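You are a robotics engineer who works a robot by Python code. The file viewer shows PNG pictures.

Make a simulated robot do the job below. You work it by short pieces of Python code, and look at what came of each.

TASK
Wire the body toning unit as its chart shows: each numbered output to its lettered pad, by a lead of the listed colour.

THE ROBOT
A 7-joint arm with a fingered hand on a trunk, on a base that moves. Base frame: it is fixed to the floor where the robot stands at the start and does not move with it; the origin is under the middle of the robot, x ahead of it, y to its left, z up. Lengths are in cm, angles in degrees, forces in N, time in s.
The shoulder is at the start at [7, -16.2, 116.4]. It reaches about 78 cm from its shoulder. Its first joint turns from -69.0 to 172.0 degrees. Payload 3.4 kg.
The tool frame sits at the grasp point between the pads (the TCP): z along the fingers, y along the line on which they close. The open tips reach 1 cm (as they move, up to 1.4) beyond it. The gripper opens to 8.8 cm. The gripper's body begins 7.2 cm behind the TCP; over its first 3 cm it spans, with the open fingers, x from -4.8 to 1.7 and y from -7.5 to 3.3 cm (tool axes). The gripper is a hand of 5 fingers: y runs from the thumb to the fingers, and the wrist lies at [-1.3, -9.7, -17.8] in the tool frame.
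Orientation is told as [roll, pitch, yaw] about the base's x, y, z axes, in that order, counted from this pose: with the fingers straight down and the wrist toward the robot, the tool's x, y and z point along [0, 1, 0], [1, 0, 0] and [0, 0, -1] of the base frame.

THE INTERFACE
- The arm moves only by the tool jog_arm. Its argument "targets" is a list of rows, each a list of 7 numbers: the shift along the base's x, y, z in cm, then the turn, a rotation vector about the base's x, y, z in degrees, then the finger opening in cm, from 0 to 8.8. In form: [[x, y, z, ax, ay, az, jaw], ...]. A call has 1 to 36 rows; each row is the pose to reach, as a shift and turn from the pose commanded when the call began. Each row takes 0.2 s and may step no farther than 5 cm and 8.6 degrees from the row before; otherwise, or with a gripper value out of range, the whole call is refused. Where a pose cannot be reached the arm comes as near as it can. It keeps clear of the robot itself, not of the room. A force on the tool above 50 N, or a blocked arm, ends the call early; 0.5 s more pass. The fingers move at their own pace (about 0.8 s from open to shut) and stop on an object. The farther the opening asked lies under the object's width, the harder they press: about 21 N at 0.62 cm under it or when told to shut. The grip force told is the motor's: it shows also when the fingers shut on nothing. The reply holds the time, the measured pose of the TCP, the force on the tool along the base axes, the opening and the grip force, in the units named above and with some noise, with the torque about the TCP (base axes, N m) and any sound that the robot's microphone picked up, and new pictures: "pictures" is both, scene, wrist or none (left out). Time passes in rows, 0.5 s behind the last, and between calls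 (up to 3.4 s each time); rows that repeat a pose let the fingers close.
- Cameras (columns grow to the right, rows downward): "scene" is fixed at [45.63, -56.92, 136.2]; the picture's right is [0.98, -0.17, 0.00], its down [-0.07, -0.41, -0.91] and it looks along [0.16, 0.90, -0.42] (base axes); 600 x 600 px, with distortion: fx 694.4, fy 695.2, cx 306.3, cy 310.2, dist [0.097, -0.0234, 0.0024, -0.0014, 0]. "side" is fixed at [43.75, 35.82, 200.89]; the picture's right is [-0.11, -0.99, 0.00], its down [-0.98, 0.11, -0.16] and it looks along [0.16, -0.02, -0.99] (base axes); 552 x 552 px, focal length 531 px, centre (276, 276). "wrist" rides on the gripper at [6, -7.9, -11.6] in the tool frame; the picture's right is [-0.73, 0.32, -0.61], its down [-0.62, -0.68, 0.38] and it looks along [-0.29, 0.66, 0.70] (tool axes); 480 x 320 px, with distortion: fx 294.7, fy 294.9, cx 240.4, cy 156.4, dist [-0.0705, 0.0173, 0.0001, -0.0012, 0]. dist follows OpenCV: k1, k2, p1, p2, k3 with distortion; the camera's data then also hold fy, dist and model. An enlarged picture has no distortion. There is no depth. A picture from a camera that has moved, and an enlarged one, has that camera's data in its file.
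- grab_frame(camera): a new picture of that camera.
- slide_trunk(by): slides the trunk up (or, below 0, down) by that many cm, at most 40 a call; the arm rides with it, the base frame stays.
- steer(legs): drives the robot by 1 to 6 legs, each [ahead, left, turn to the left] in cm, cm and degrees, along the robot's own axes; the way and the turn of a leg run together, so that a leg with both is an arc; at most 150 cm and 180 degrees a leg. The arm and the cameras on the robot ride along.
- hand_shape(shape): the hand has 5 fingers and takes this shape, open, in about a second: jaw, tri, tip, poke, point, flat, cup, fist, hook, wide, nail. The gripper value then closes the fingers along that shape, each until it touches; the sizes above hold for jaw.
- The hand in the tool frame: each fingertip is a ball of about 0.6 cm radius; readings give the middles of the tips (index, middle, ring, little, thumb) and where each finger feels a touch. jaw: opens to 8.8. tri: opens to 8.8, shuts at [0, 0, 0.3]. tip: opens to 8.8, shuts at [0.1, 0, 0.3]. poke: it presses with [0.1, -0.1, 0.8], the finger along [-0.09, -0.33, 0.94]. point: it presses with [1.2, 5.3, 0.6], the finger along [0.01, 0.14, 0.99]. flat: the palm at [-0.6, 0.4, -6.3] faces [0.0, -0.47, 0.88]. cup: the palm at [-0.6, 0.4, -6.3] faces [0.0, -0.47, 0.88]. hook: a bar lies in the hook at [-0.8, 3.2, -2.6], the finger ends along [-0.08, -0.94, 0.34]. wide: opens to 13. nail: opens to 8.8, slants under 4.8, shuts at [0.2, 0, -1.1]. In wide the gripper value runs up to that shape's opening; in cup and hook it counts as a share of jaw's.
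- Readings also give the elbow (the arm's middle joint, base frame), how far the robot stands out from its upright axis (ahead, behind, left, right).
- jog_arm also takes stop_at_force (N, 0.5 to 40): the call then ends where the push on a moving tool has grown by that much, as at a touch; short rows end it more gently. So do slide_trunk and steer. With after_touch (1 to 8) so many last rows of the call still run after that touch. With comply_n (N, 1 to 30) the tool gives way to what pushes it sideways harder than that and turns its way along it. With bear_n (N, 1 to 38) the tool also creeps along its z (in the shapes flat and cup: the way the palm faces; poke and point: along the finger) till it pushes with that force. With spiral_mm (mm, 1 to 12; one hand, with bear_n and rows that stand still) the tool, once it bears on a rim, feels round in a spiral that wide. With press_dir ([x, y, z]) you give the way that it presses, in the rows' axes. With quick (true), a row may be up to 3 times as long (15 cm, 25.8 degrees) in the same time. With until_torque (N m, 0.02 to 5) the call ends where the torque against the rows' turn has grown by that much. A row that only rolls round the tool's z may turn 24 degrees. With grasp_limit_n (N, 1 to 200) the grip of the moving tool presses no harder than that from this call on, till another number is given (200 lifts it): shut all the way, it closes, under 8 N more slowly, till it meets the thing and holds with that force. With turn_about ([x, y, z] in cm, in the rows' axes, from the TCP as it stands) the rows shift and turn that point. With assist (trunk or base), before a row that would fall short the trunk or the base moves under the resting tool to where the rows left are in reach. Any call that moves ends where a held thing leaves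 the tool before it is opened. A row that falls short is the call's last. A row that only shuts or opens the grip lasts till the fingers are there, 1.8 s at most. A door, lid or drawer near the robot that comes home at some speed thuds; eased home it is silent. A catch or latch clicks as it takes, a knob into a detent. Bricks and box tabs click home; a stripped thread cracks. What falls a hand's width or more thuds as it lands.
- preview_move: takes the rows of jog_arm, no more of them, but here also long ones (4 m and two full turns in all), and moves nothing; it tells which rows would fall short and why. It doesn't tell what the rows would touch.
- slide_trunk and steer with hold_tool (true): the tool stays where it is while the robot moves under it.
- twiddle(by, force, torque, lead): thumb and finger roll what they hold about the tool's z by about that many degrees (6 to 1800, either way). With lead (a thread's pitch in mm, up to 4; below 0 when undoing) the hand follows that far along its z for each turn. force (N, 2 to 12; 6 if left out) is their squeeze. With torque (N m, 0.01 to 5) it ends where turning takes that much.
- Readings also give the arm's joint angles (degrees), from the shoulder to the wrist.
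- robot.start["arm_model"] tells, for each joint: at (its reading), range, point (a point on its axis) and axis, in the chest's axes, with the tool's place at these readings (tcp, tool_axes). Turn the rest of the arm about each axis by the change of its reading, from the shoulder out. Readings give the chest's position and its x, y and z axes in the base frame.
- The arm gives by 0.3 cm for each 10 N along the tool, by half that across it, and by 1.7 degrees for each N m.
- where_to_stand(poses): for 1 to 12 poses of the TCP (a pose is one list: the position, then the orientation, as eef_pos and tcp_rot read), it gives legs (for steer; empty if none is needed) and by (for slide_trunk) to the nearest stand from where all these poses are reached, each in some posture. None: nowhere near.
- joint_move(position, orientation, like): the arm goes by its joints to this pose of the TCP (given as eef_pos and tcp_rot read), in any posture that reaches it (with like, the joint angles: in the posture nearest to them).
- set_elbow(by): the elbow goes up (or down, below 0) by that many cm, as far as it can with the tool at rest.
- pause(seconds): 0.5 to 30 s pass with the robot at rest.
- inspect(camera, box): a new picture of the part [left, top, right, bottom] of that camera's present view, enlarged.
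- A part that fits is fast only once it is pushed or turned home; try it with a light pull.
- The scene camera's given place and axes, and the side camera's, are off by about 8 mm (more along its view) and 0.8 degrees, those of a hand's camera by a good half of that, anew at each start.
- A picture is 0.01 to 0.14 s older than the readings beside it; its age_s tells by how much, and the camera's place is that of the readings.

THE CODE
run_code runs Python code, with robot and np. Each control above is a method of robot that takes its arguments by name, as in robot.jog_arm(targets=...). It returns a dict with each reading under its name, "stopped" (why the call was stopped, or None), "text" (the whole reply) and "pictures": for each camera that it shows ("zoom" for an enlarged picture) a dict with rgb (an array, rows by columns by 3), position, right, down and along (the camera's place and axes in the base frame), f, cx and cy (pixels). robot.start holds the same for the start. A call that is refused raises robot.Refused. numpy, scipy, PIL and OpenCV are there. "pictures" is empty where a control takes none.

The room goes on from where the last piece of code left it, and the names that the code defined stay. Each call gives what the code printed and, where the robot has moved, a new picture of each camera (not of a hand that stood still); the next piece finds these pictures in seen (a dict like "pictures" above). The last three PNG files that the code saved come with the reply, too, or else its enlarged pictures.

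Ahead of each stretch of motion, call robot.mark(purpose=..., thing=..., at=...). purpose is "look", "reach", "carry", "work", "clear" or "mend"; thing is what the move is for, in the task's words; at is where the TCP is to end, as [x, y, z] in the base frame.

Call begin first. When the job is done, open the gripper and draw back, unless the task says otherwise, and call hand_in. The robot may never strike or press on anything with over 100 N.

Request:
begin()

```text
The code runs in /workdir/runs/start0.
time: 0.0
eef_pos: [40.34, -3.05, 105.19]
tcp_rot: [0.0, 0.1, -0.1]
ft_force: [-0.1, -0.1, -0.2]
torque: [0.01, -0.01, 0.01]
finger_gap: 8.77
grip_force: 0.0
shape: jaw
fingertips: [[0.48, 4.9, 0.22], [-0.88, 5.05, 0.34], [-2.34, 4.97, -0.02], [-3.62, 4.85, -1.57], [0.0, -5.0, 0.1]]
joint angles: [127.1, 28.4, -112.7, 135.5, 73.4, -74.3, 109.5]
elbow: [30.41, -28.37, 132.44]
trunk travel left (down, up): [-65.0, 29.0]
robot x, y, heading: [-0.14, 0.03, 0.2]
stands out: [46.7, 26.1, 26.1, 35.4]
chest position: [0.15, -0.09, 116.28]
chest axes: [[1.0, 0.0, -0.0006], [0.0, 1.0, 0.0012], [0.0006, -0.0012, 1.0]]
at 0 s; pictures: scene, wrist, side
```

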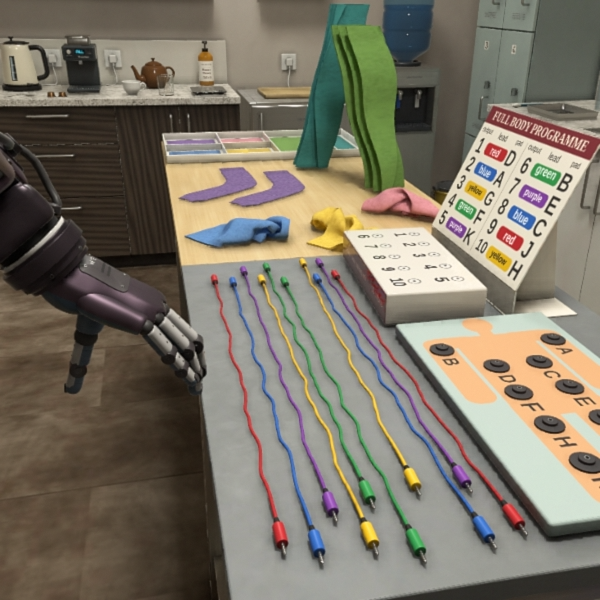

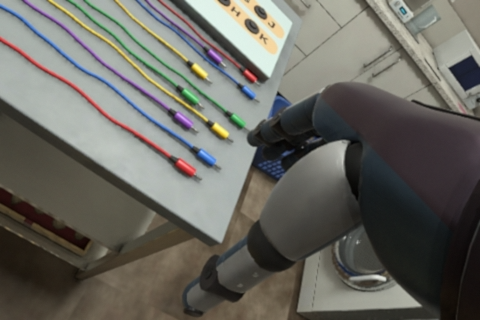

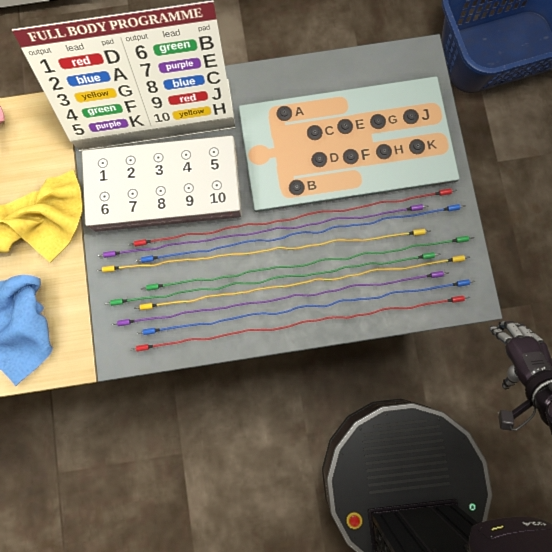

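```python
import json
print({k:(v if k!='pictures' else None) for k,v in robot.start.items() if k!='text'})
for c,p in robot.start['pictures'].items():
    print(c,{k:(v if k!='rgb' else v.shape) for k,v in p.items()})
from PIL import Image
def save(p,name):
    Image.fromarray(np.asarray(p['rgb']).astype(np.uint8)).save(name)
r=robot.inspect(camera='side',box=[0,0,250,250]); z1=r['pictures']['zoom']; save(z1,'a.png')
print({k:(v if k!='rgb' else v.shape) for k,v in z1.items()})
r=robot.inspect(camera='side',box=[230,50,480,300]); z2=r['pictures']['zoom']; save(z2,'b.png')
r=robot.inspect(camera='side',box=[70,220,210,360]); z3=r['pictures']['zoom']; save(z3,'c.png')
```

```text
{'stopped': None, 'time': 0.0, 'eef_pos': [40.34, -3.05, 105.19], 'tcp_rot': [0.0, 0.1, -0.1], 'ft_force': [-0.1, -0.1, -0.2], 'torque': [0.01, -0.01, 0.01], 'finger_gap': 8.77, 'grip_force': 0.0, 'shape': 'jaw', 'fingertips': [[0.48, 4.9, 0.22], [-0.88, 5.05, 0.34], [-2.34, 4.97, -0.02], [-3.62, 4.85, -1.57], [0.0, -5.0, 0.1]], 'joint angles': [127.1, 28.4, -112.7, 135.5, 73.4, -74.3, 109.5], 'elbow': [30.41, -28.37, 132.44], 'trunk travel left (down, up)': [-65.0, 29.0], 'robot x, y, heading': [-0.14, 0.03, 0.2], 'stands out': [46.7, 26.1, 26.1, 35.4], 'chest position': [0.15, -0.09, 116.28], 'chest axes': [[1.0, 0.0, -0.0006], [0.0, 1.0, 0.0012], [0.0006, -0.0012, 1.0]], 'pictures': None, 'arm_model': {'at': [127.09, 28.38, -112.74, 135.47, 73.42, -74.29, 109.52], 'range': [[-66.0, 170.0], [-23.0, 147.0], [-147.0, 147.0], [2.0, 144.0], [-164.0, 164.0], [-81.0, 81.0], [-172.0, 172.0]], 'point': [[6.93, -9.37, 0.02], [6.93, -16.02, 0.02], [13.43, -20.42, 4.95], [30.26, -28.37, 16.32], [32.08, -20.09, 13.87], [30.46, -3.99, 6.58], [33.78, -3.99, 2.19]], 'axis': [[0.0, -1.0, 0.0012], [0.6035, -0.001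, -0.7973], [0.7015, -0.4746, 0.5316], [-0.4102, 0.3411, 0.8458], [-0.0915, 0.9074, -0.4102], [0.7527, 0.3327, 0.5681], [0.6029, -0.0015, -0.7978]], 'slides': [False, False, False, False, False, False, False], 'tcp': [40.18, -2.75, -11.19], 'tool_axes': [[0.0021, 1.0, -0.0003], [1.0, -0.0021, 0.0013], [0.0013, -0.0003, -1.0]]}}
scene {'position': array([ 45.63, -56.92, 136.2 ]), 'right': array([ 0.985 , -0.1726,  0.    ]), 'down': array([-0.0719, -0.4102, -0.9091]), 'along': array([ 0.1569,  0.8955, -0.4165]), 'f': 694.4, 'cx': 306.3, 'cy': 310.2, 'fy': 695.2, 'dist': array([ 0.097 , -0.0234,  0.0024, -0.0014,  0.    ]), 'model': 'radial', 'age_s': 0.024, 'rgb': (600, 600, 3)}
wrist {'position': array([ 32.62,   2.94, 116.8 ]), 'right': array([ 0.322 , -0.7277,  0.6056]), 'down': array([-0.6836, -0.6213, -0.3831]), 'along': array([ 0.655 , -0.2906, -0.6975]), 'f': 294.7, 'cx': 240.4, 'cy': 156.4, 'fy': 294.9, 'dist': array([-0.0705,  0.0173,  0.0001, -0.0012,  0.    ]), 'model': 'radial', 'age_s': 0.017, 'rgb': (320, 480, 3)}
side {'position': array([ 43.75,  35.82, 200.89]), 'right': array([-0.1078, -0.9942,  0.    ]), 'down': array([-0.9817,  0.1064, -0.1579]), 'along': array([ 0.1569, -0.017 , -0.9875]), 'f': 530.8, 'cx': 276.0, 'cy': 276.0, 'age_s': 0.035, 'rgb': (552, 552, 3)}
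{'position': array([ 43.75,  35.82, 200.89]), 'right': array([-0.1078, -0.9942,  0.    ]), 'down': array([-0.9817,  0.1064, -0.1579]), 'along': array([ 0.1569, -0.017 , -0.9875]), 'f': 1171.9, 'cx': 609.4, 'cy': 609.4, 'age_s': 0.035, 'rgb': (552, 552, 3)}
at 0 s; pictures: a.png, b.png, c.png
```

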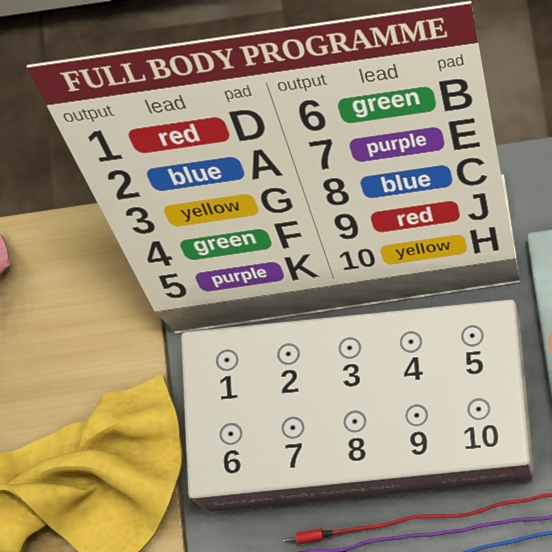

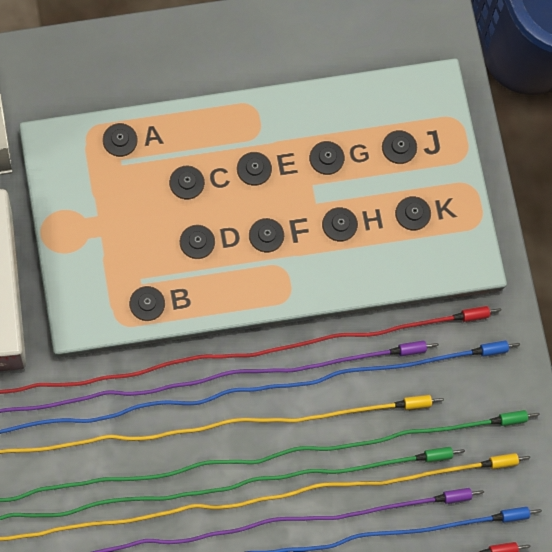

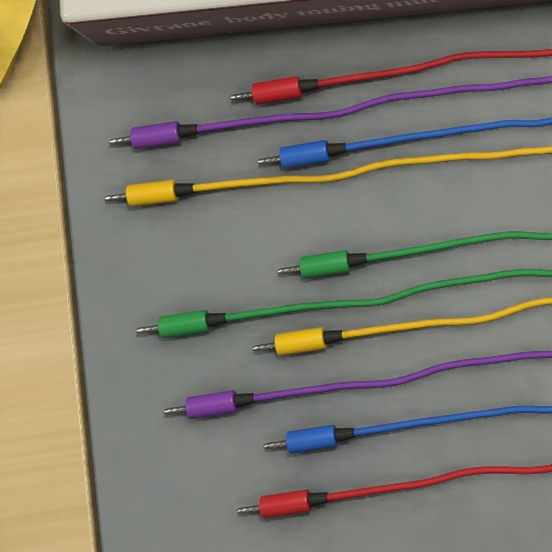

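```python
r=robot.inspect(camera='scene',box=[250,430,420,600]); s1=r['pictures']['zoom']; save(s1,'a.png')
r=robot.inspect(camera='scene',box=[400,290,600,490]); s2=r['pictures']['zoom']; save(s2,'b.png')
r=robot.inspect(camera='scene',box=[335,190,495,350]); s3=r['pictures']['zoom']; save(s3,'c.png')
for s in (s1,s2,s3): print({k:(v if k!='rgb' else v.shape) for k,v in s.items()})
```

```text
{'position': array([ 45.63, -56.92, 136.2 ]), 'right': array([ 0.985 , -0.1726,  0.    ]), 'down': array([-0.0719, -0.4102, -0.9091]), 'along': array([ 0.1569,  0.8955, -0.4165]), 'f': 2463.4, 'cx': 198.6, 'cy': -415.1, 'age_s': 0.024, 'rgb': (600, 600, 3)}
{'position': array([ 45.63, -56.92, 136.2 ]), 'right': array([ 0.985 , -0.1726,  0.    ]), 'down': array([-0.0719, -0.4102, -0.9091]), 'along': array([ 0.1569,  0.8955, -0.4165]), 'f': 2103.4, 'cx': -279.4, 'cy': 61.1, 'age_s': 0.024, 'rgb': (600, 600, 3)}
{'position': array([ 45.63, -56.92, 136.2 ]), 'right': array([ 0.985 , -0.1726,  0.    ]), 'down': array([-0.0719, -0.4102, -0.9091]), 'along': array([ 0.1569,  0.8955, -0.4165]), 'f': 2610.6, 'cx': -106.8, 'cy': 450.7, 'age_s': 0.024, 'rgb': (600, 600, 3)}
at 0 s; pictures: a.png, b.png, c.png
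```

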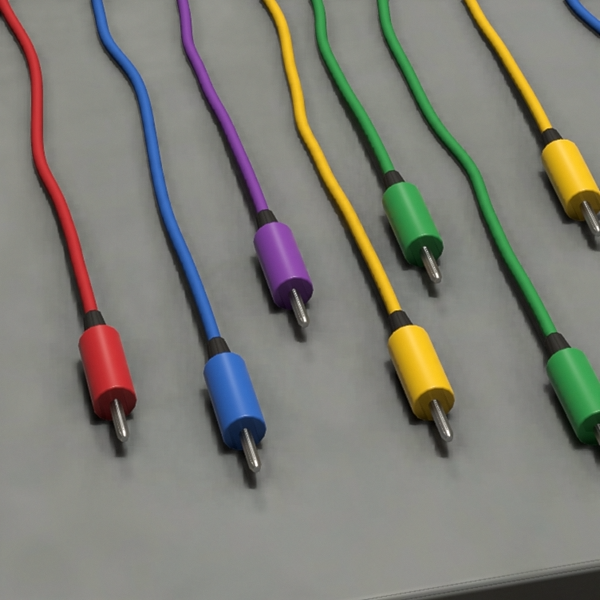

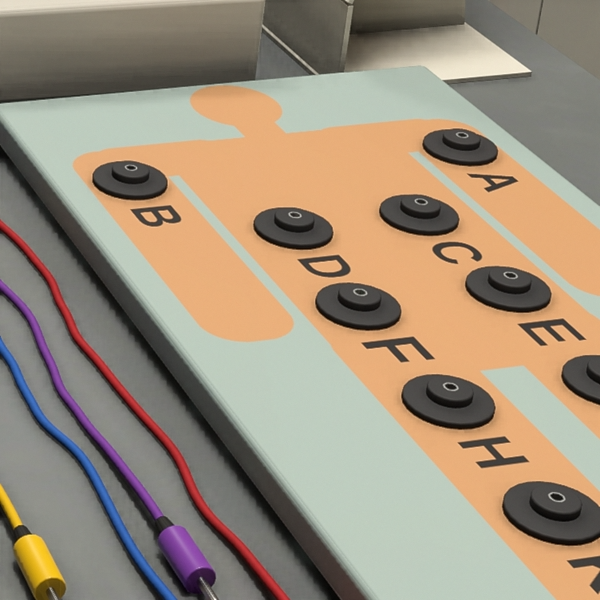

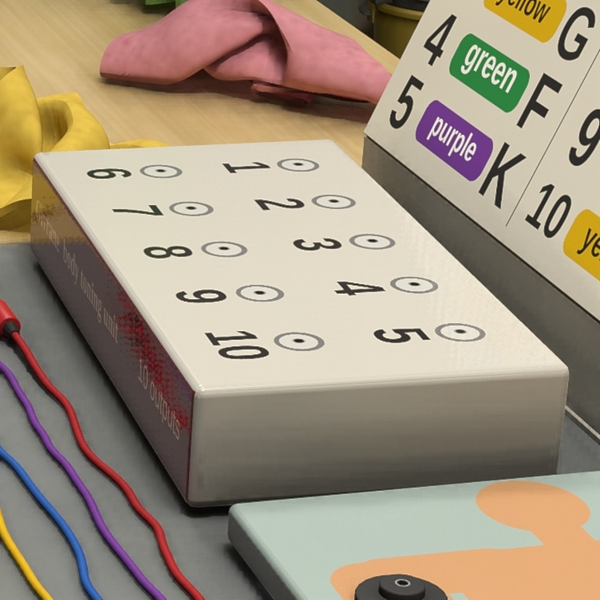

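```python
import time, cv2
def zoom(cam,box):
    return robot.inspect(camera=cam,box=[int(b) for b in box])['pictures']['zoom']
def ray(p,u,v):
    fy=p.get('fy',p['f'])
    if 'dist' in p and p['dist'] is not None:
        K=np.array([[p['f'],0,p['cx']],[0,fy,p['cy']],[0,0,1.]])
        x,y=cv2.undistortPoints(np.array([[[u,v]]],float),K,np.array(p['dist'],float))[0,0]
    else:
        x=(u-p['cx'])/p['f']; y=(v-p['cy'])/fy
    d=np.array(p['right'])*x+np.array(p['down'])*y+np.array(p['along'])
    return np.array(p['position'],float),d/np.linalg.norm(d)
def tri(rays):
    A=np.zeros((3,3));b=np.zeros(3)
    for o,d in rays:
        M=np.eye(3)-np.outer(d,d);A+=M;b+=M@o
    X=np.linalg.solve(A,b)
    return X,[float(np.linalg.norm(np.cross(X-o,d))) for o,d in rays]
so={1:(227,359),2:(288,354),3:(350,348),4:(411,342),5:(472,336),6:(231,433),7:(293,427),8:(355,421),9:(417,415),10:(479,409)}
sc={1:(298,165),2:(333,202),3:(372,242),4:(414,285),5:(460,332),6:(161,171),7:(191,208),8:(224,249),9:(259,293),10:(299,341)}
for k in so:
    X,e=tri([ray(z1,*so[k]),ray(s3,*sc[k])]);print(k,X.round(2),np.round(e,2))
po={'A':(120,137),'B':(147,301),'C':(187,180),'D':(198,240),'E':(255,166),'F':(267,233),'H':(341,222),'K':(414,211)}
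pc={'A':(461,134),'B':(131,167),'C':(420,201),'D':(295,214),'E':(511,275),'F':(360,292),'H':(450,386),'K':(557,497)}
for k in po:
    X,e=tri([ray(z2,*po[k]),ray(s2,*pc[k])]);print(k,X.round(2),np.round(e,2))
a=zoom('side',[400,230,492,322]);save(a,'a.png')
b=zoom('side',[470,300,552,440]);save(b,'b.png')
c=zoom('scene',[40,260,220,420]);save(c,'c.png')
```

```text
1 [89.17 68.08 92.85] [0.1 0.1]
2 [89.07 62.19 92.83] [0.07 0.07]
3 [89.01 56.18 92.85] [0.08 0.08]
4 [88.97 50.26 92.87] [0.09 0.09]
5 [88.92 44.33 92.9 ] [0.1 0.1]
6 [81.72 68.09 92.94] [0.06 0.06]
7 [81.65 62.15 92.96] [0.07 0.07]
8 [81.61 56.22 92.94] [0.08 0.08]
9 [81.53 50.27 92.97] [0.1 0.1]
10 [81.49 44.31 92.99] [0.09 0.09]
A [97.78 28.14 89.82] [0.2 0.2]
B [80.4  27.37 89.91] [0.15 0.15]
C [92.49 21.96 89.85] [0.19 0.19]
D [86.13 21.61 89.93] [0.13 0.13]
E [93.22 15.   89.85] [0.2 0.2]
F [86.07 14.71 89.9 ] [0.18 0.18]
H [86.36  7.27 89.96] [0.22 0.22]
K [86.72 -0.13 89.94] [0.23 0.23]
at 0 s; pictures: a.png, b.png, c.png
```

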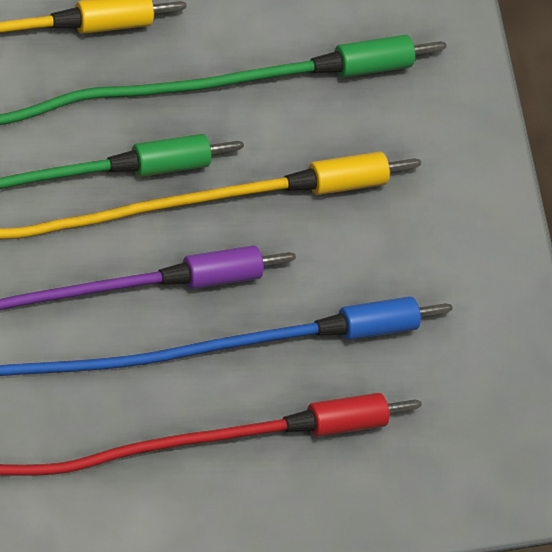

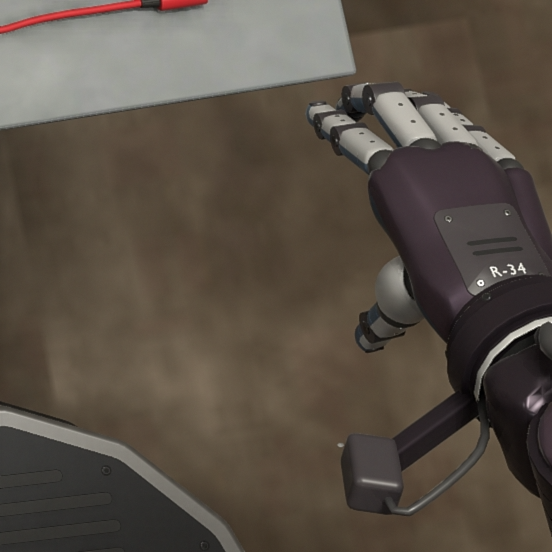

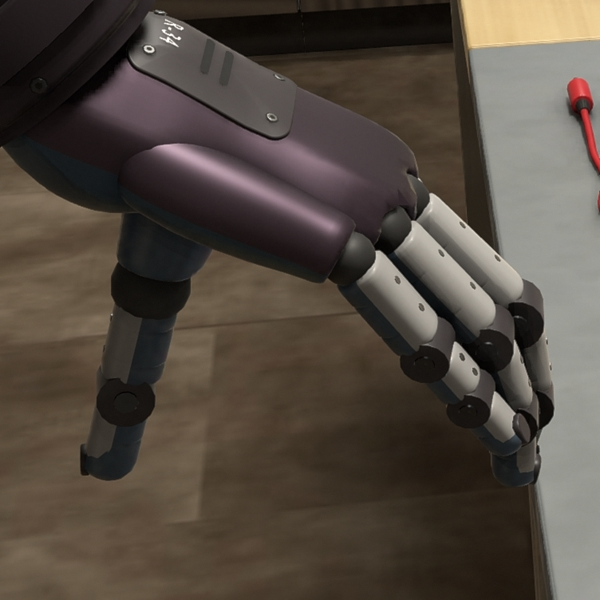

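```python
a=zoom('side',[85,195,177,287]);save(a,'a.png');zL=a
b=zoom('side',[385,150,477,242]);save(b,'b.png');zR=b
c=zoom('wrist',[0,0,300,320]);save(c,'c.png');zW=c
print({k:(v if k!='rgb' else v.shape) for k,v in c.items()})
```

```text
{'position': array([ 32.62,   2.94, 116.8 ]), 'right': array([ 0.322 , -0.7277,  0.6056]), 'down': array([-0.6836, -0.6213, -0.3831]), 'along': array([ 0.655 , -0.2906, -0.6975]), 'f': 279.0, 'cx': 248.9, 'cy': 156.2, 'age_s': 0.017, 'rgb': (320, 480, 3)}
at 0 s; pictures: a.png, b.png, c.png
```

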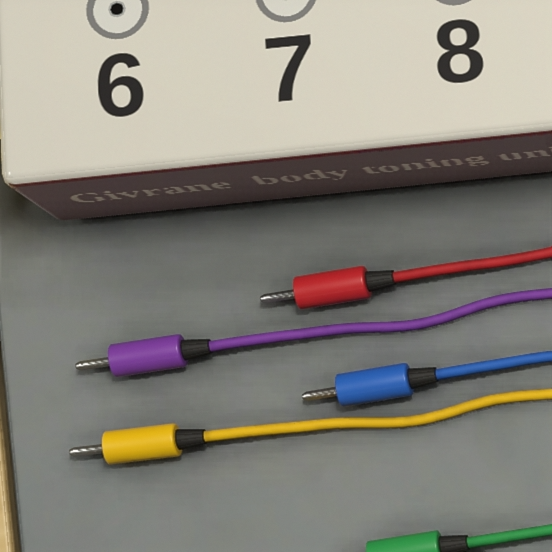

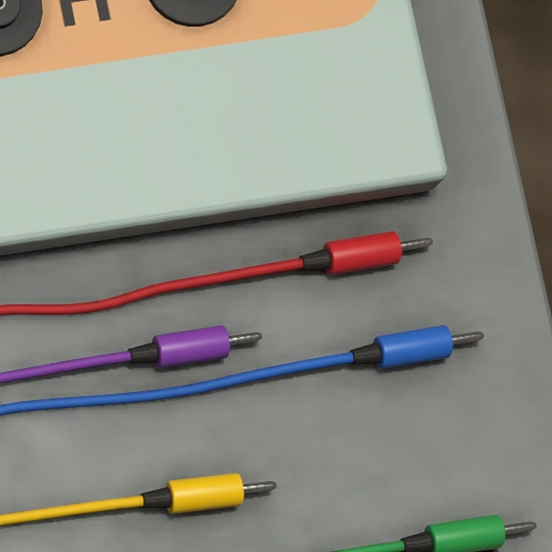

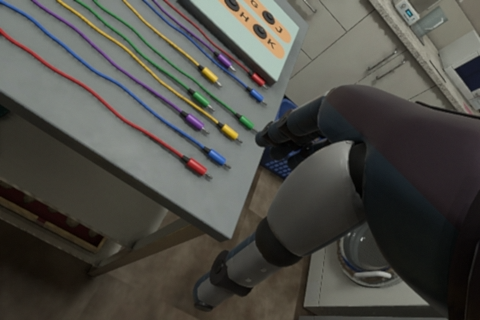

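```python
robot.mark(purpose='reach',thing='lead plug',at=[52,-3,89])
r=robot.hand_shape(shape='tip'); print(r['text'])
b=zoom('side',[470,305,552,397]);save(b,'a.png');hs0=b
c=zoom('scene',[50,270,220,420]);save(c,'b.png');hc0=c
```

```text
time: 0.9
eef_pos: [40.32, -3.04, 105.16]
tcp_rot: [0.1, 0.1, -0.1]
ft_force: [0.2, 0.3, 0.3]
torque: [0.02, 0.0, -0.03]
finger_gap: 8.8
grip_force: 0.0
shape: tip
fingertips: [[0.14, 4.96, 0.24], [-0.71, -0.25, -3.59], [-2.1, -0.75, -4.23], [-3.12, -0.85, -4.73], [0.0, -5.0, 0.1]]
joint angles: [127.0, 28.4, -112.7, 135.5, 73.4, -74.3, 109.6]
elbow: [30.33, -28.35, 132.83]
trunk travel left (down, up): [-65.0, 29.0]
robot x, y, heading: [-0.14, 0.03, 0.2]
stands out: [46.0, 26.1, 26.1, 35.4]
chest position: [0.15, -0.09, 116.28]
chest axes: [[1.0, 0.0, -0.0006], [0.0, 1.0, 0.0012], [0.0006, -0.0012, 1.0]]
at 1 s; pictures: scene, wrist, side, a.png, b.png
```

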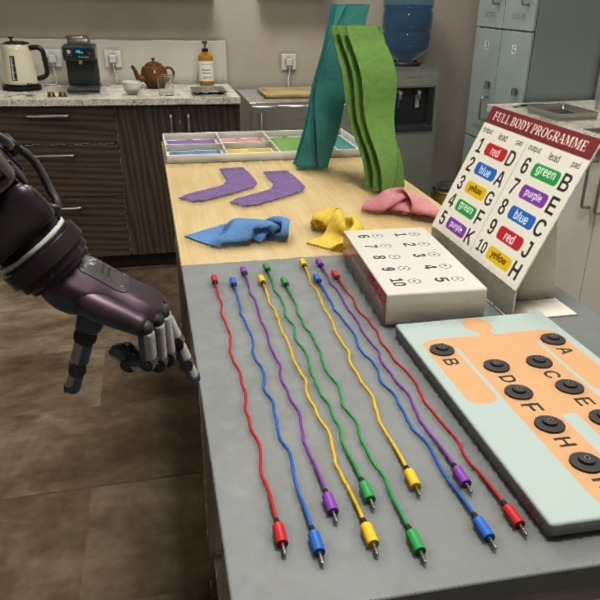

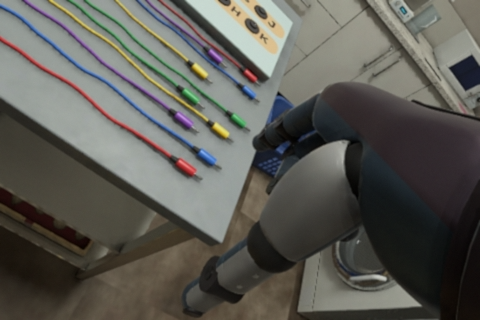

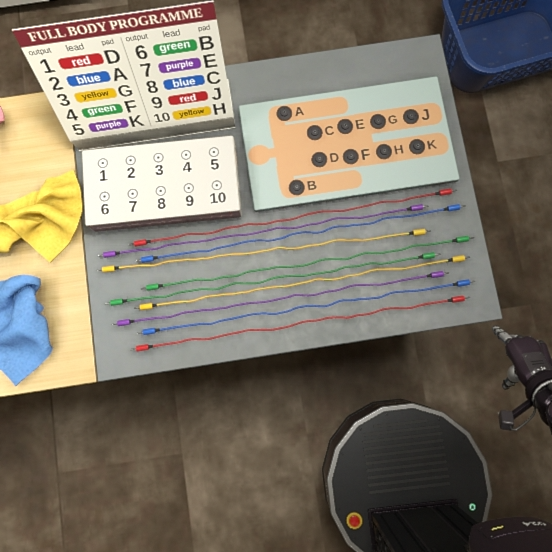

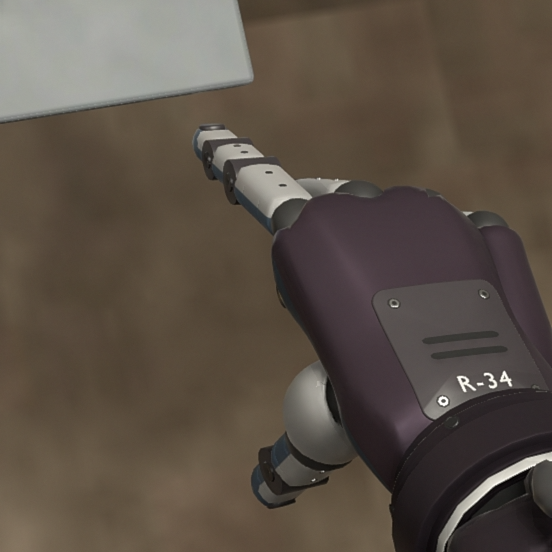

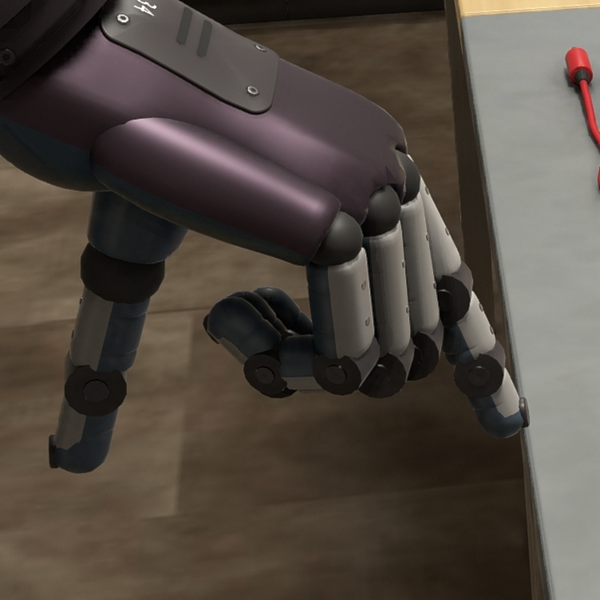

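```python
from scipy.spatial.transform import Rotation as Rot
from scipy.optimize import least_squares
AM=robot.start['arm_model']
q_at=np.radians(AM['at']);QR=np.array(AM['range']);PT=np.array(AM['point']);AX=np.array(AM['axis']);AX/=np.linalg.norm(AX,axis=1)[:,None]
TCP0=np.array(AM['tcp']);TA0=np.array(AM['tool_axes']).T
R0=np.array([[0,1,0],[1,0,0],[0,0,-1.]]).T
def Rx(d):return Rot.from_euler('x',d,degrees=True).as_matrix()
def Ry(d):return Rot.from_euler('y',d,degrees=True).as_matrix()
def Rz(d):return Rot.from_euler('z',d,degrees=True).as_matrix()
def rpy2R(r):return Rot.from_euler('xyz',r,degrees=True).as_matrix()@R0
def R2rpy(R):return Rot.from_matrix(R@R0.T).as_euler('xyz',degrees=True)
def rod(a,t):
    K=np.array([[0,-a[2],a[1]],[a[2],0,-a[0]],[-a[1],a[0],0]]);return np.eye(3)+np.sin(t)*K+(1-np.cos(t))*K@K
def fk(qd,full=False):
    q=np.radians(qd);R=np.eye(3);t=np.zeros(3);ps=[];ax=[]
    for i in range(7):
        ps.append(R@PT[i]+t);ax.append(R@AX[i])
        Ri=rod(AX[i],q[i]-q_at[i]);t=t+R@(PT[i]-Ri@PT[i]);R=R@Ri
    p=R@TCP0+t;Rt=R@TA0
    return (p,Rt,np.array(ps),np.array(ax)) if full else (p,Rt)
def ik(p,R,q0,it=60,margin=3,w_null=0.0,qn=None):
    q=np.array(q0,float)
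    for _ in range(it):
        pp,RR,ps,ax=fk(q,True)
        e=np.r_[p-pp,20*Rot.from_matrix(R@RR.T).as_rotvec()]
        if np.linalg.norm(e)<0.02 and w_null==0:break
        J=np.vstack([np.cross(ax,pp-ps).T,20*ax.T])
        act=np.ones(7)
        for k in range(3):
            Ja=J*act
            Ji=Ja.T@np.linalg.inv(Ja@Ja.T+1.0*np.eye(6))
            dq=Ji@e
            if w_null:
                c=(QR.mean(1) if qn is None else qn);h=(QR[:,1]-QR[:,0])/2
                g=-((q-c)/h)**3*w_null
                dq=dq+(np.eye(7)-np.linalg.pinv(Ja)@Ja)@(g*act)
            dq=np.degrees(dq);m=np.abs(dq).max()
            if m>15:dq*=15/m
            bad=((q+dq<QR[:,0]+margin)&(dq<0))|((q+dq>QR[:,1]-margin)&(dq>0))
            if not (bad&(act>0)).any():break
            act[bad]=0
        q=np.clip(q+dq,QR[:,0]+margin,QR[:,1]-margin)
    pp,RR=fk(q)
    return q,np.linalg.norm(np.r_[p-pp,20*Rot.from_matrix(R@RR.T).as_rotvec()])
print(fk(AM['at']))
print(np.linalg.norm(PT[3]-PT[1]),np.linalg.norm(PT[5]-PT[3]),np.linalg.norm(TCP0-PT[5]),TA0.T@(PT[5]-TCP0),TA0.T@AX[6])
print(fk(np.zeros(7),True))
# hand geometry from scene zoom
pT=np.array(r['eef_pos']);RT=rpy2R(r['tcp_rot'])
def onplane(p,u,v,P0,n):
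    o,d=ray(p,u,v);return o+d*((P0-o)@n)/(d@n)
off=[]
for uv,X in [((82,450),[0,-5,.1]),((503,412),[.14,4.96,.24]),((228,322),[-3.12,-.85,-4.73])]:
    Y=RT.T@(onplane(hc0,*uv,pT+RT@np.array(X),RT[:,0])-pT);print(Y-X);off.append(Y-X)
off=np.mean(off[:2],0)
for nm,uv,x in [('lPIP',(335,373),-4.5),('lDIP',(263,373),-4.1),('rPIP',(381,378),-3.1),('mPIP',(422,352),-1.6),('iDIP',(476,376),-.3),('iPIP',(452,297),-.1),('tIP',(93,390),-.6),('lMCP',(340,235),-4.0),('iMCP',(408,165),.8)]:
    print(nm,(RT.T@(onplane(hc0,*uv,pT+RT@np.array([x,0,0]),RT[:,0])-pT)-off).round(2))
```

```text
(array([ 40.18,  -2.75, -11.19]), array([[ 2.1e-03,  1.0e+00,  1.3e-03],
       [ 1.0e+00, -2.1e-03, -3.0e-04],
       [-3.0e-04,  1.3e-03, -1.0e+00]]))
31.024206678011932 26.254371064643696 20.29258238864635 [ -1.265743  -9.694295 -17.782264] [5.43006652e-06 6.01873383e-01 7.98594003e-01]
(array([  4.00801573, -14.8635604 , -76.99873671]), array([[ 1.51848605e-04,  7.98958801e-01, -6.01389012e-01],
       [ 1.00000135e+00, -9.22863226e-04, -9.70294739e-04],
       [-1.33216968e-03, -6.01390126e-01, -7.98956879e-01]]), array([[ 6.93000000e+00, -9.37000000e+00,  2.00000000e-02],
       [ 6.92363444e+00, -1.60199846e+01,  3.27924704e-02],
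       [ 6.93253435e+00, -1.60313177e+01, -9.23622540e+00],
       [ 9.79538754e+00, -1.60573977e+01, -3.08587066e+01],
       [ 6.95072048e+00, -1.60723072e+01, -3.92122057e+01],
       [ 6.95139312e+00, -1.60901942e+01, -5.69598303e+01],
       [ 6.96184949e+00, -1.61020983e+01, -6.24638514e+01]]), array([[ 0.00000000e+00, -9.99999280e-01,  1.19999914e-03],
       [-9.99999832e-01, -4.39361051e-05, -5.78295522e-04],
       [ 5.93175684e-04, -1.12418074e-03, -9.99999192e-01],
       [-4.66483409e-05, -9.99999351e-01,  1.13823370e-03],
       [ 6.41050969e-04, -1.23854320e-03, -9.99999028e-01],
       [-1.77001764e-04, -9.99999199e-01,  1.25312000e-03],
       [ 6.04126073e-04, -1.32682814e-03, -9.99998937e-01]]))
[-7.60927944e-15 -2.08278589e-01 -4.76057534e-01]
[-1.20181642e-14 -2.54952286e-01 -6.14121496e-01]
[ 8.88178420e-16 -2.43630348e-01 -3.62312138e-01]
lPIP [-4.5   1.44 -3.8 ]
lDIP [-4.1  -0.13 -3.73]
rPIP [-3.1   2.32 -2.82]
mPIP [-1.6   3.21 -2.6 ]
iDIP [-0.3   4.37 -1.13]
iPIP [-0.1   3.95 -3.2 ]
tIP [-0.6  -4.4  -1.75]
lMCP [-4.    1.81 -6.9 ]
iMCP [ 0.8   3.17 -6.3 ]
at 1 s; pictures: none, as the robot has not moved
```

```python
HUE={'red':(0,8),'blue':(108,9),'purple':(139,10),'yellow':(23,7),'green':(68,12)}
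def cmask(rgb,col,smin=110,vmin=35):
    h=cv2.cvtColor(np.asarray(rgb).astype(np.uint8),cv2.COLOR_RGB2HSV).astype(int)
    c,w=HUE[col];dh=np.abs((h[...,0]-c+90)%180-90)
    return ((dh<=w)&(h[...,1]>=smin)&(h[...,2]>=vmin)).astype(np.uint8)
def proj(p,X):
    X=np.atleast_2d(np.array(X,float))-np.array(p['position'])
    c=np.stack([X@p['right'],X@p['down'],X@p['along']],1);x=c[:,0]/c[:,2];y=c[:,1]/c[:,2]
    if p.get('dist') is not None:
        k1,k2,p1,p2,k3=p['dist'];r2=x*x+y*y;g=1+k1*r2+k2*r2*r2+k3*r2**3
        x,y=x*g+2*p1*x*y+p2*(r2+2*x*x),y*g+p1*(r2+2*y*y)+2*p2*x*y
    return np.stack([p['f']*x+p['cx'],p.get('fy',p['f'])*y+p['cy']],1).squeeze()
def blob(p,col,uv,k):
    m=cmask(p['rgb'],col,smin=95)
    m=cv2.morphologyEx(m,cv2.MORPH_CLOSE,np.ones((5,5),np.uint8))
    m=cv2.morphologyEx(m,cv2.MORPH_OPEN,cv2.getStructuringElement(cv2.MORPH_ELLIPSE,(k,k)))
    n,lab,st,ce=cv2.connectedComponentsWithStats(m)
    if n<2:return None
    i=1+np.argmin(np.linalg.norm(ce[1:]-np.array(uv),axis=1))
    ys,xs=np.nonzero(lab==i);P=np.stack([xs,ys],1).astype(float)
    w,v=np.linalg.eigh(np.cov(P.T));return ce[i],v[:,1],np.sqrt(12*w[::-1]),lab==i
NAMES=['R1','B1','P1','Y1','G1','G2','Y2','B2','P2','R2']
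COL={'R':'red','B':'blue','P':'purple','Y':'yellow','G':'green'}
sideL=[(142,348),(150,331),(124,322),(146,306),(117,301),(152,286),(108,269),(147,259),(109,254),(140,243)]
sideR=[(458,299),(463,283),(437,274),(458,259),(429,256),(463,239),(420,232),(454,208),(417,208),(446,192)]
S0=seen['side'];C0=seen['scene']
PL={};obs0={}
for nm,a,b in zip(NAMES,sideL,sideR):
  for e,uv in (('L',a),('R',b)):
    z=zoom('side',[uv[0]-46,uv[1]-46,uv[0]+46,uv[1]+46]);c,d,s,_=blob(z,COL[nm[0]],(276,276),19)
    X=onplane(z,*c,np.array([0,0,88.3]),np.array([0,0,1.]));X2=onplane(z,*(c+30*d),np.array([0,0,88.3]),np.array([0,0,1.]))
    u=proj(C0,X);bx=np.clip(u-50,0,500).astype(int)
    y=zoom('scene',[bx[0],bx[1],bx[0]+100,bx[1]+100]);c2,_,s2_,_=blob(y,COL[nm[0]],proj(y,X),27 if e=='L' else 45)
    Xt,er=tri([ray(z,*c),ray(y,*c2)])
    dd=(X2-X);dd*=np.sign(dd[1])*(1 if e=='L' else -1)
    PL[nm+e]=Xt;obs0[nm+e]=[(z,c),(y,c2)]
    print(nm+e,Xt.round(2),np.round(er,2),'yaw',round(np.degrees(np.arctan2(dd[1],dd[0])),1),(s*((X-z['position'])@z['along'])/z['f']).round(2))
```

```text
R1L [49.45 63.57 88.14] [0.03 0.03] yaw 92.6 [2.64 1.19]
R1R [52.37 -4.29 88.22] [0.15 0.15] yaw -87.6 [2.61 1.19]
B1L [52.74 61.92 88.12] [0.04 0.04] yaw 92.8 [2.59 1.17]
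B1R [55.66 -5.97 88.22] [0.17 0.17] yaw -87.8 [2.59 1.18]
P1L [55.17 67.17 88.11] [0.04 0.04] yaw 93.0 [2.58 1.13]
P1R [58.09 -0.7  88.17] [0.17 0.17] yaw -87.0 [2.55 1.14]
Y1L [58.03 62.18 88.04] [0.06 0.06] yaw 92.6 [2.64 1.23]
Y1R [60.96 -5.75 88.13] [0.2 0.2] yaw -87.3 [2.64 1.23]
G1L [59.69 68.41 88.05] [0.04 0.04] yaw 92.6 [2.59 1.14]
G1R [62.34  0.51 88.13] [0.18 0.18] yaw -88.3 [2.55 1.13]
G2L [62.08 60.57 88.02] [0.08 0.08] yaw 92.6 [2.56 1.15]
G2R [65.12 -7.36 88.15] [0.23 0.23] yaw -87.4 [2.6  1.15]
Y2L [67.07 69.74 87.95] [0.06 0.06] yaw 91.0 [2.66 1.23]
Y2R [67.72  1.78 88.04] [0.21 0.21] yaw -89.0 [2.64 1.23]
B2L [68.31 61.24 87.98] [0.08 0.08] yaw 92.8 [2.6  1.16]
B2R [72.3  -6.63 88.05] [0.27 0.27] yaw -86.4 [2.59 1.18]
P2L [70.28 69.35 87.94] [0.08 0.08] yaw 92.9 [2.58 1.13]
P2R [73.22  1.45 88.01] [0.25 0.25] yaw -86.9 [2.57 1.15]
R2L [72.04 62.53 87.89] [0.11 0.11] yaw 92.9 [2.61 1.21]
R2R [76.04 -5.36 87.98] [0.29 0.29] yaw -85.7 [2.61 1.2 ]
at 1 s; pictures: 055_zoom.png, 056_zoom.png, 057_zoom.png
```

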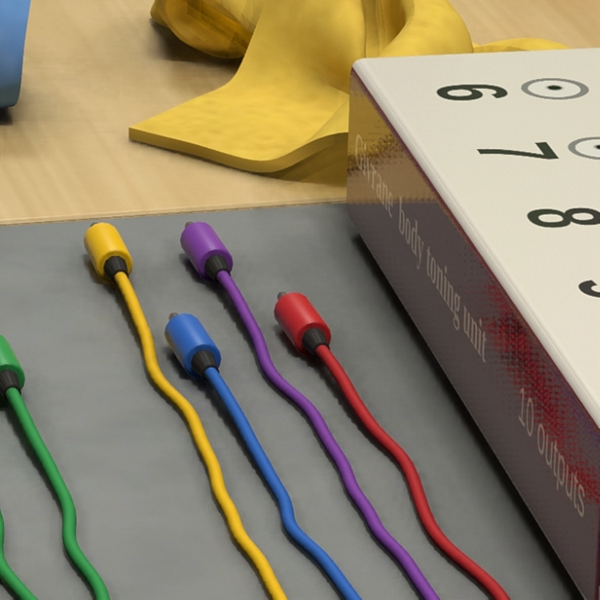

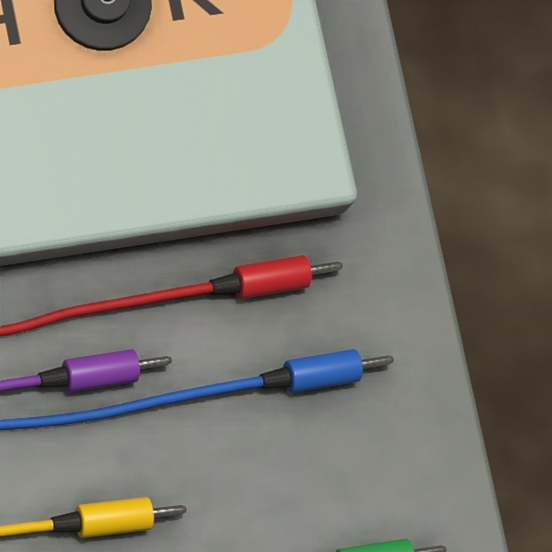

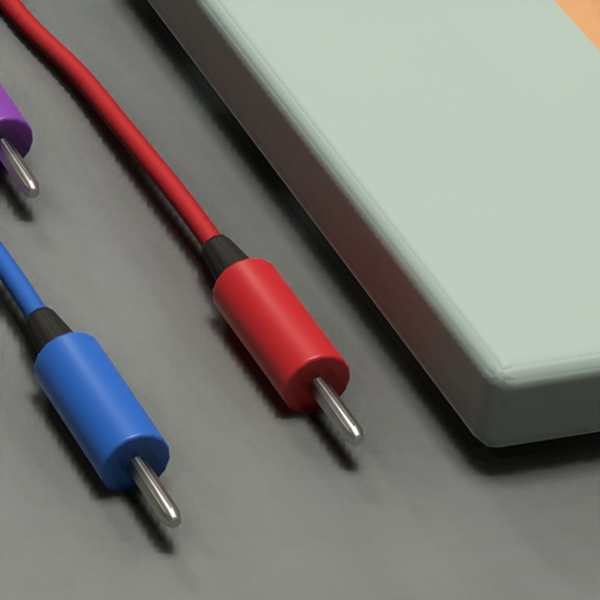

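```python
SK={}
for k in so: SK[str(k)]=tri([ray(z1,*so[k]),ray(s3,*sc[k])])[0]
for k in po: SK[k]=tri([ray(z2,*po[k]),ray(s2,*pc[k])])[0]
SK['G']=onplane(z2,328,155,np.array([0,0,89.87]),np.array([0,0,1.]));SK['J']=onplane(z2,400,144,np.array([0,0,89.87]),np.array([0,0,1.]))
def zoom_at(cam,X,half=None,P=None):
    P=P or seen[cam];H,W=P['rgb'].shape[:2];u=proj(P,X)
    hw=half or W//12;hh=hw*H/W
    l=int(np.clip(u[0]-hw,0,W-2*hw));t=int(np.clip(u[1]-hh,0,H-2*hh))
    return zoom(cam,[l,t,l+2*hw,t+2*hh])
def sample(img,uv):
    uv=np.asarray(uv,np.float32).reshape(-1,1,2)
    return cv2.remap(img,uv[...,0],uv[...,1],cv2.INTER_LINEAR,borderMode=cv2.BORDER_REPLICATE).reshape(len(uv),-1).squeeze()
def rectify(p,X,half=1.2,res=0.02,ex=(0,-1,0),ey=(-1,0,0)):
    g=np.arange(-half,half+res/2,res);A,B=np.meshgrid(g,g)
    W=np.array(X)+A[...,None]*np.array(ex)+B[...,None]*np.array(ey)
    uv=proj(p,W.reshape(-1,3)).reshape(len(g),len(g),2).astype(np.float32)
    return cv2.remap(np.asarray(p['rgb']).astype(np.uint8),uv[...,0],uv[...,1],cv2.INTER_LINEAR),g
def find_hole(p,X,pad):
    im,g=rectify(p,X,half=1.8);gr=cv2.cvtColor(im,cv2.COLOR_RGB2GRAY).astype(np.float32)
    n=25 if pad else 60
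    t=np.arange(-n,n+1)*0.02;rr=np.hypot(*np.meshgrid(t,t))
    if pad:T=np.where(rr<0.2,0,np.where(rr<0.31,1.,0.25))
    else:T=np.where(rr<0.2,0,np.where((rr>0.9)&(rr<1.08),0.5,1.))
    T=cv2.GaussianBlur(T.astype(np.float32),(0,0),1.5)
    m=cv2.matchTemplate(gr,T,cv2.TM_CCOEFF_NORMED);j,i=np.unravel_index(m.argmax(),m.shape)
    def sub(a,b,c):return 0.5*(a-c)/(a-2*b+c)
    di=sub(*m[j,i-1:i+2]) if 0<i<m.shape[1]-1 else 0;dj=sub(*m[j-1:j+2,i]) if 0<j<m.shape[0]-1 else 0
    Y=np.array(X)+(g[0]+(i+di+n)*0.02)*np.array([0,-1,0])+(g[0]+(j+dj+n)*0.02)*np.array([-1,0,0])
    im=im.copy();cv2.drawMarker(im,(int(round(i+di+n)),int(round(j+dj+n))),(255,0,0),cv2.MARKER_CROSS,8,1)
    return proj(p,Y),m.max(),im
tiles=[]
for k,X in SK.items():
    obs0['S'+k]=[]
    for cam in ('side','scene'):
        u=proj(seen[cam],X)
        if u[0]>595:tiles.append(np.zeros((181,181,3),np.uint8));continue
        z=zoom_at(cam,X);uv,s,im=find_hole(z,X,k.isalpha());tiles.append(im);obs0['S'+k].append((z,uv))
        print(k,cam,round(float(s),2),end='; ')
    if len(obs0['S'+k])==2:
        X,e=tri([ray(z,*uv) for z,uv in obs0['S'+k]]);print(X.round(2),np.round(e,2))
Image.fromarray(np.vstack([np.hstack(tiles[i:i+8]) for i in range(0,40,8)])).save('a.png')
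```

```text
1 side 0.93; 1 scene 0.85; [89.11 68.09 92.86] [0.05 0.05]
2 side 0.93; 2 scene 0.88; [89.07 62.15 92.87] [0.07 0.07]
3 side 0.93; 3 scene 0.86; [89.02 56.21 92.89] [0.09 0.09]
4 side 0.94; 4 scene 0.88; [88.97 50.27 92.9 ] [0.1 0.1]
5 side 0.93; 5 scene 0.87; [88.93 44.31 92.92] [0.12 0.12]
6 side 0.93; 6 scene 0.88; [81.68 68.12 92.92] [0.03 0.03]
7 side 0.93; 7 scene 0.88; [81.64 62.19 92.93] [0.05 0.05]
8 side 0.93; 8 scene 0.87; [81.59 56.24 92.95] [0.07 0.07]
9 side 0.94; 9 scene 0.9; [81.54 50.31 92.95] [0.08 0.08]
10 side 0.93; 10 scene 0.9; [81.5  44.36 92.97] [0.1 0.1]
A side 0.91; A scene 0.93; [97.84 28.13 89.78] [0.21 0.21]
B side 0.93; B scene 0.88; [80.38 27.34 89.91] [0.15 0.15]
C side 0.93; C scene 0.91; [92.54 21.93 89.84] [0.21 0.21]
D side 0.94; D scene 0.93; [86.19 21.64 89.89] [0.19 0.19]
E side 0.93; E scene 0.91; [93.23 15.01 89.87] [0.24 0.24]
F side 0.93; F scene 0.91; [86.08 14.69 89.93] [0.21 0.21]
H side 0.92; H scene 0.88; [86.4   7.25 89.95] [0.24 0.24]
K side 0.91; K scene 0.85; [86.7  -0.18 90.01] [0.27 0.27]
G side 0.92; J side 0.92;
at 1 s; pictures: a.png
```

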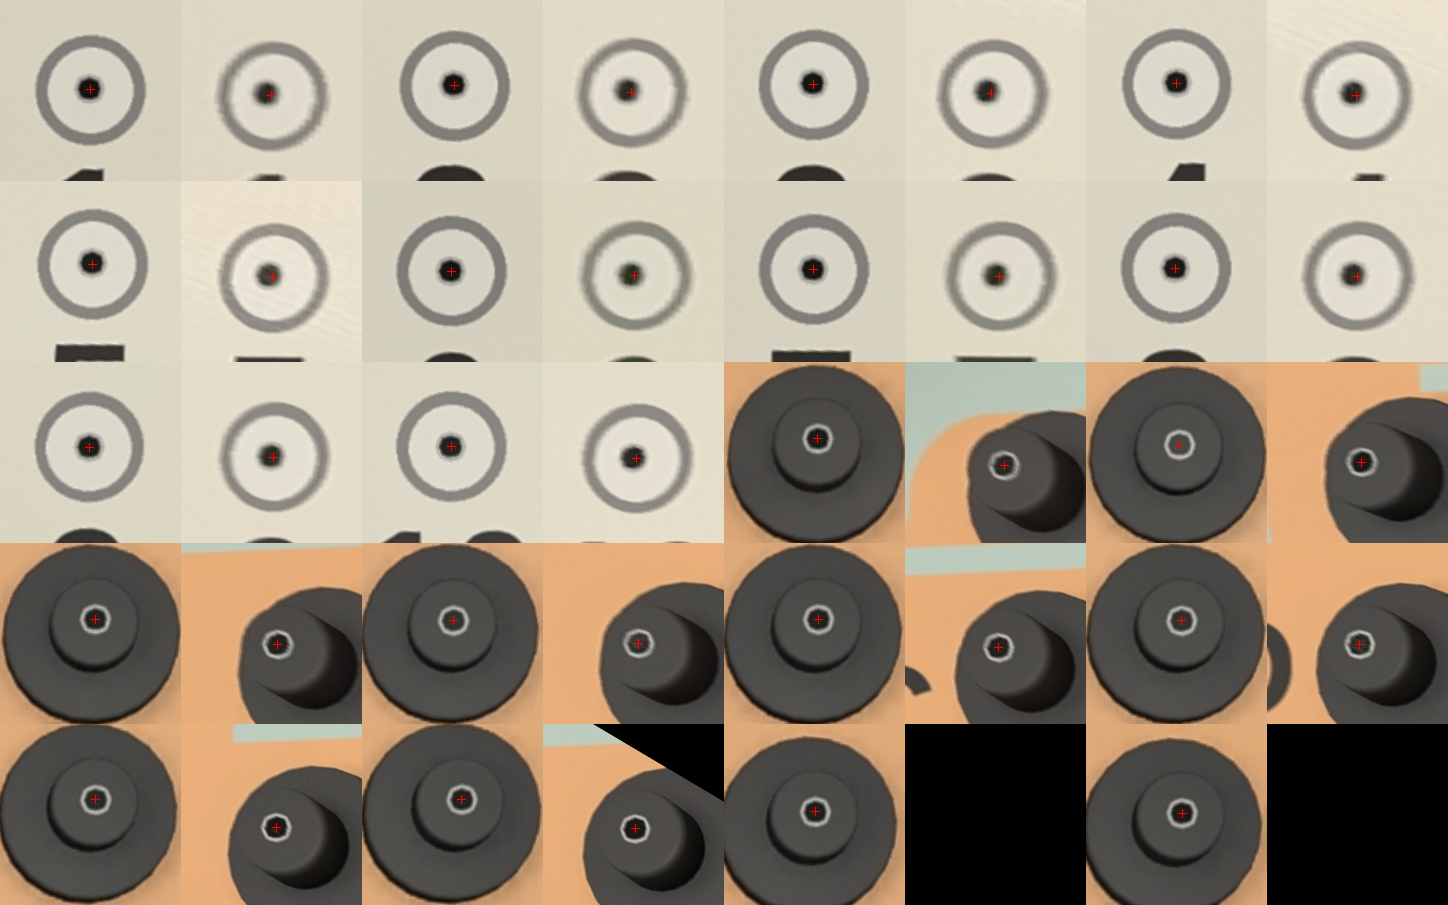

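```python
W0=seen['wrist'];tiles=[]
guess={'R1R':(185,168),'B1R':(206,157),'P1R':(184,121),'Y1R':(219,131),'G1R':(189,97),'G2R':(236,120),'Y2R':(199,72),'B2R':(248,94),'P2R':(213,56),'R2R':(249,76)}
wobs=[]
for k,uv in guess.items():
    z=zoom('wrist',[uv[0]-40,uv[1]-27,uv[0]+40,uv[1]+27]);c,d,s,m=blob(z,COL[k[0]],(240,160),27)
    print(k,c.round(1),s.round(1),(proj(z,PL[k])-c).round(1))
    obs0[k].append((z,c));im=z['rgb'].copy();cv2.drawMarker(im,tuple(int(x) for x in c),(255,255,255),cv2.MARKER_CROSS,10,1);tiles.append(im[60:260,120:360])
for k in 'KJ':
    z=zoom_at('wrist',SK[k]);uv,s,im=find_hole(z,SK[k],True);print(k,s);t=np.zeros((200,240,3),np.uint8);t[:181,:181]=im;tiles.append(t)
    if s>0.6:obs0['S'+k].append((z,uv))
Image.fromarray(np.vstack([np.hstack(tiles[i:i+4]) for i in range(0,12,4)])).save('a.png')
FT=np.array(r['fingertips'])
def tipzoom(cam,X,half):
    z=zoom_at(cam,X,half);im=z['rgb'].copy();u=proj(z,X);rad=0.6*z['f']/np.linalg.norm(X-z['position'])
    cv2.circle(im,tuple(int(round(x)) for x in u),int(rad),(255,0,0),1);print(cam,u.round(1),round(rad,1));return z,im
zi,im1=tipzoom('wrist',pT+RT@FT[0],60);zt,im2=tipzoom('wrist',pT+RT@FT[4],60)
Image.fromarray(np.hstack([im1,im2])).save('b.png')
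print(RT.T@(W0['position']-pT),RT.T@W0['right'],RT.T@W0['down'],RT.T@W0['along'])
```

```text
R1R [245.2 156.7] [123.3  57.5] [43.4 29.2]
B1R [245.2 163.2] [113.7  53.7] [43.5 25.8]
P1R [238.  165.1] [119.   39.4] [40.  11.2]
Y1R [247.3 160.4] [105.3  50.2] [40.7 22. ]
G1R [250.  165.8] [109.9  40.4] [36.8  7.5]
G2R [252.1 165.8] [95.1 44.5] [39.6 17.9]
Y2R [242.6 157.3] [101.7  46.3] [34.9 12.7]
B2R [243.1 152.3] [86.6 41.3] [35.9 14.4]
P2R [250.8 171.2] [92.3 33.2] [32.9  3. ]
R2R [243.9 162.7] [83.4 40.4] [32.8 13.3]
K 0.9613374
J 0.9445431
wrist [239.3 161.9] 38.4
wrist [242.1 288.3] 50.1
[  5.97678252  -7.74067682 -11.59609387] [-0.72677923  0.32241509 -0.60643303] [-0.62266298 -0.68224543  0.38340516] [-0.29017339  0.65622291  0.69655035]
at 1 s; pictures: a.png, b.png
```

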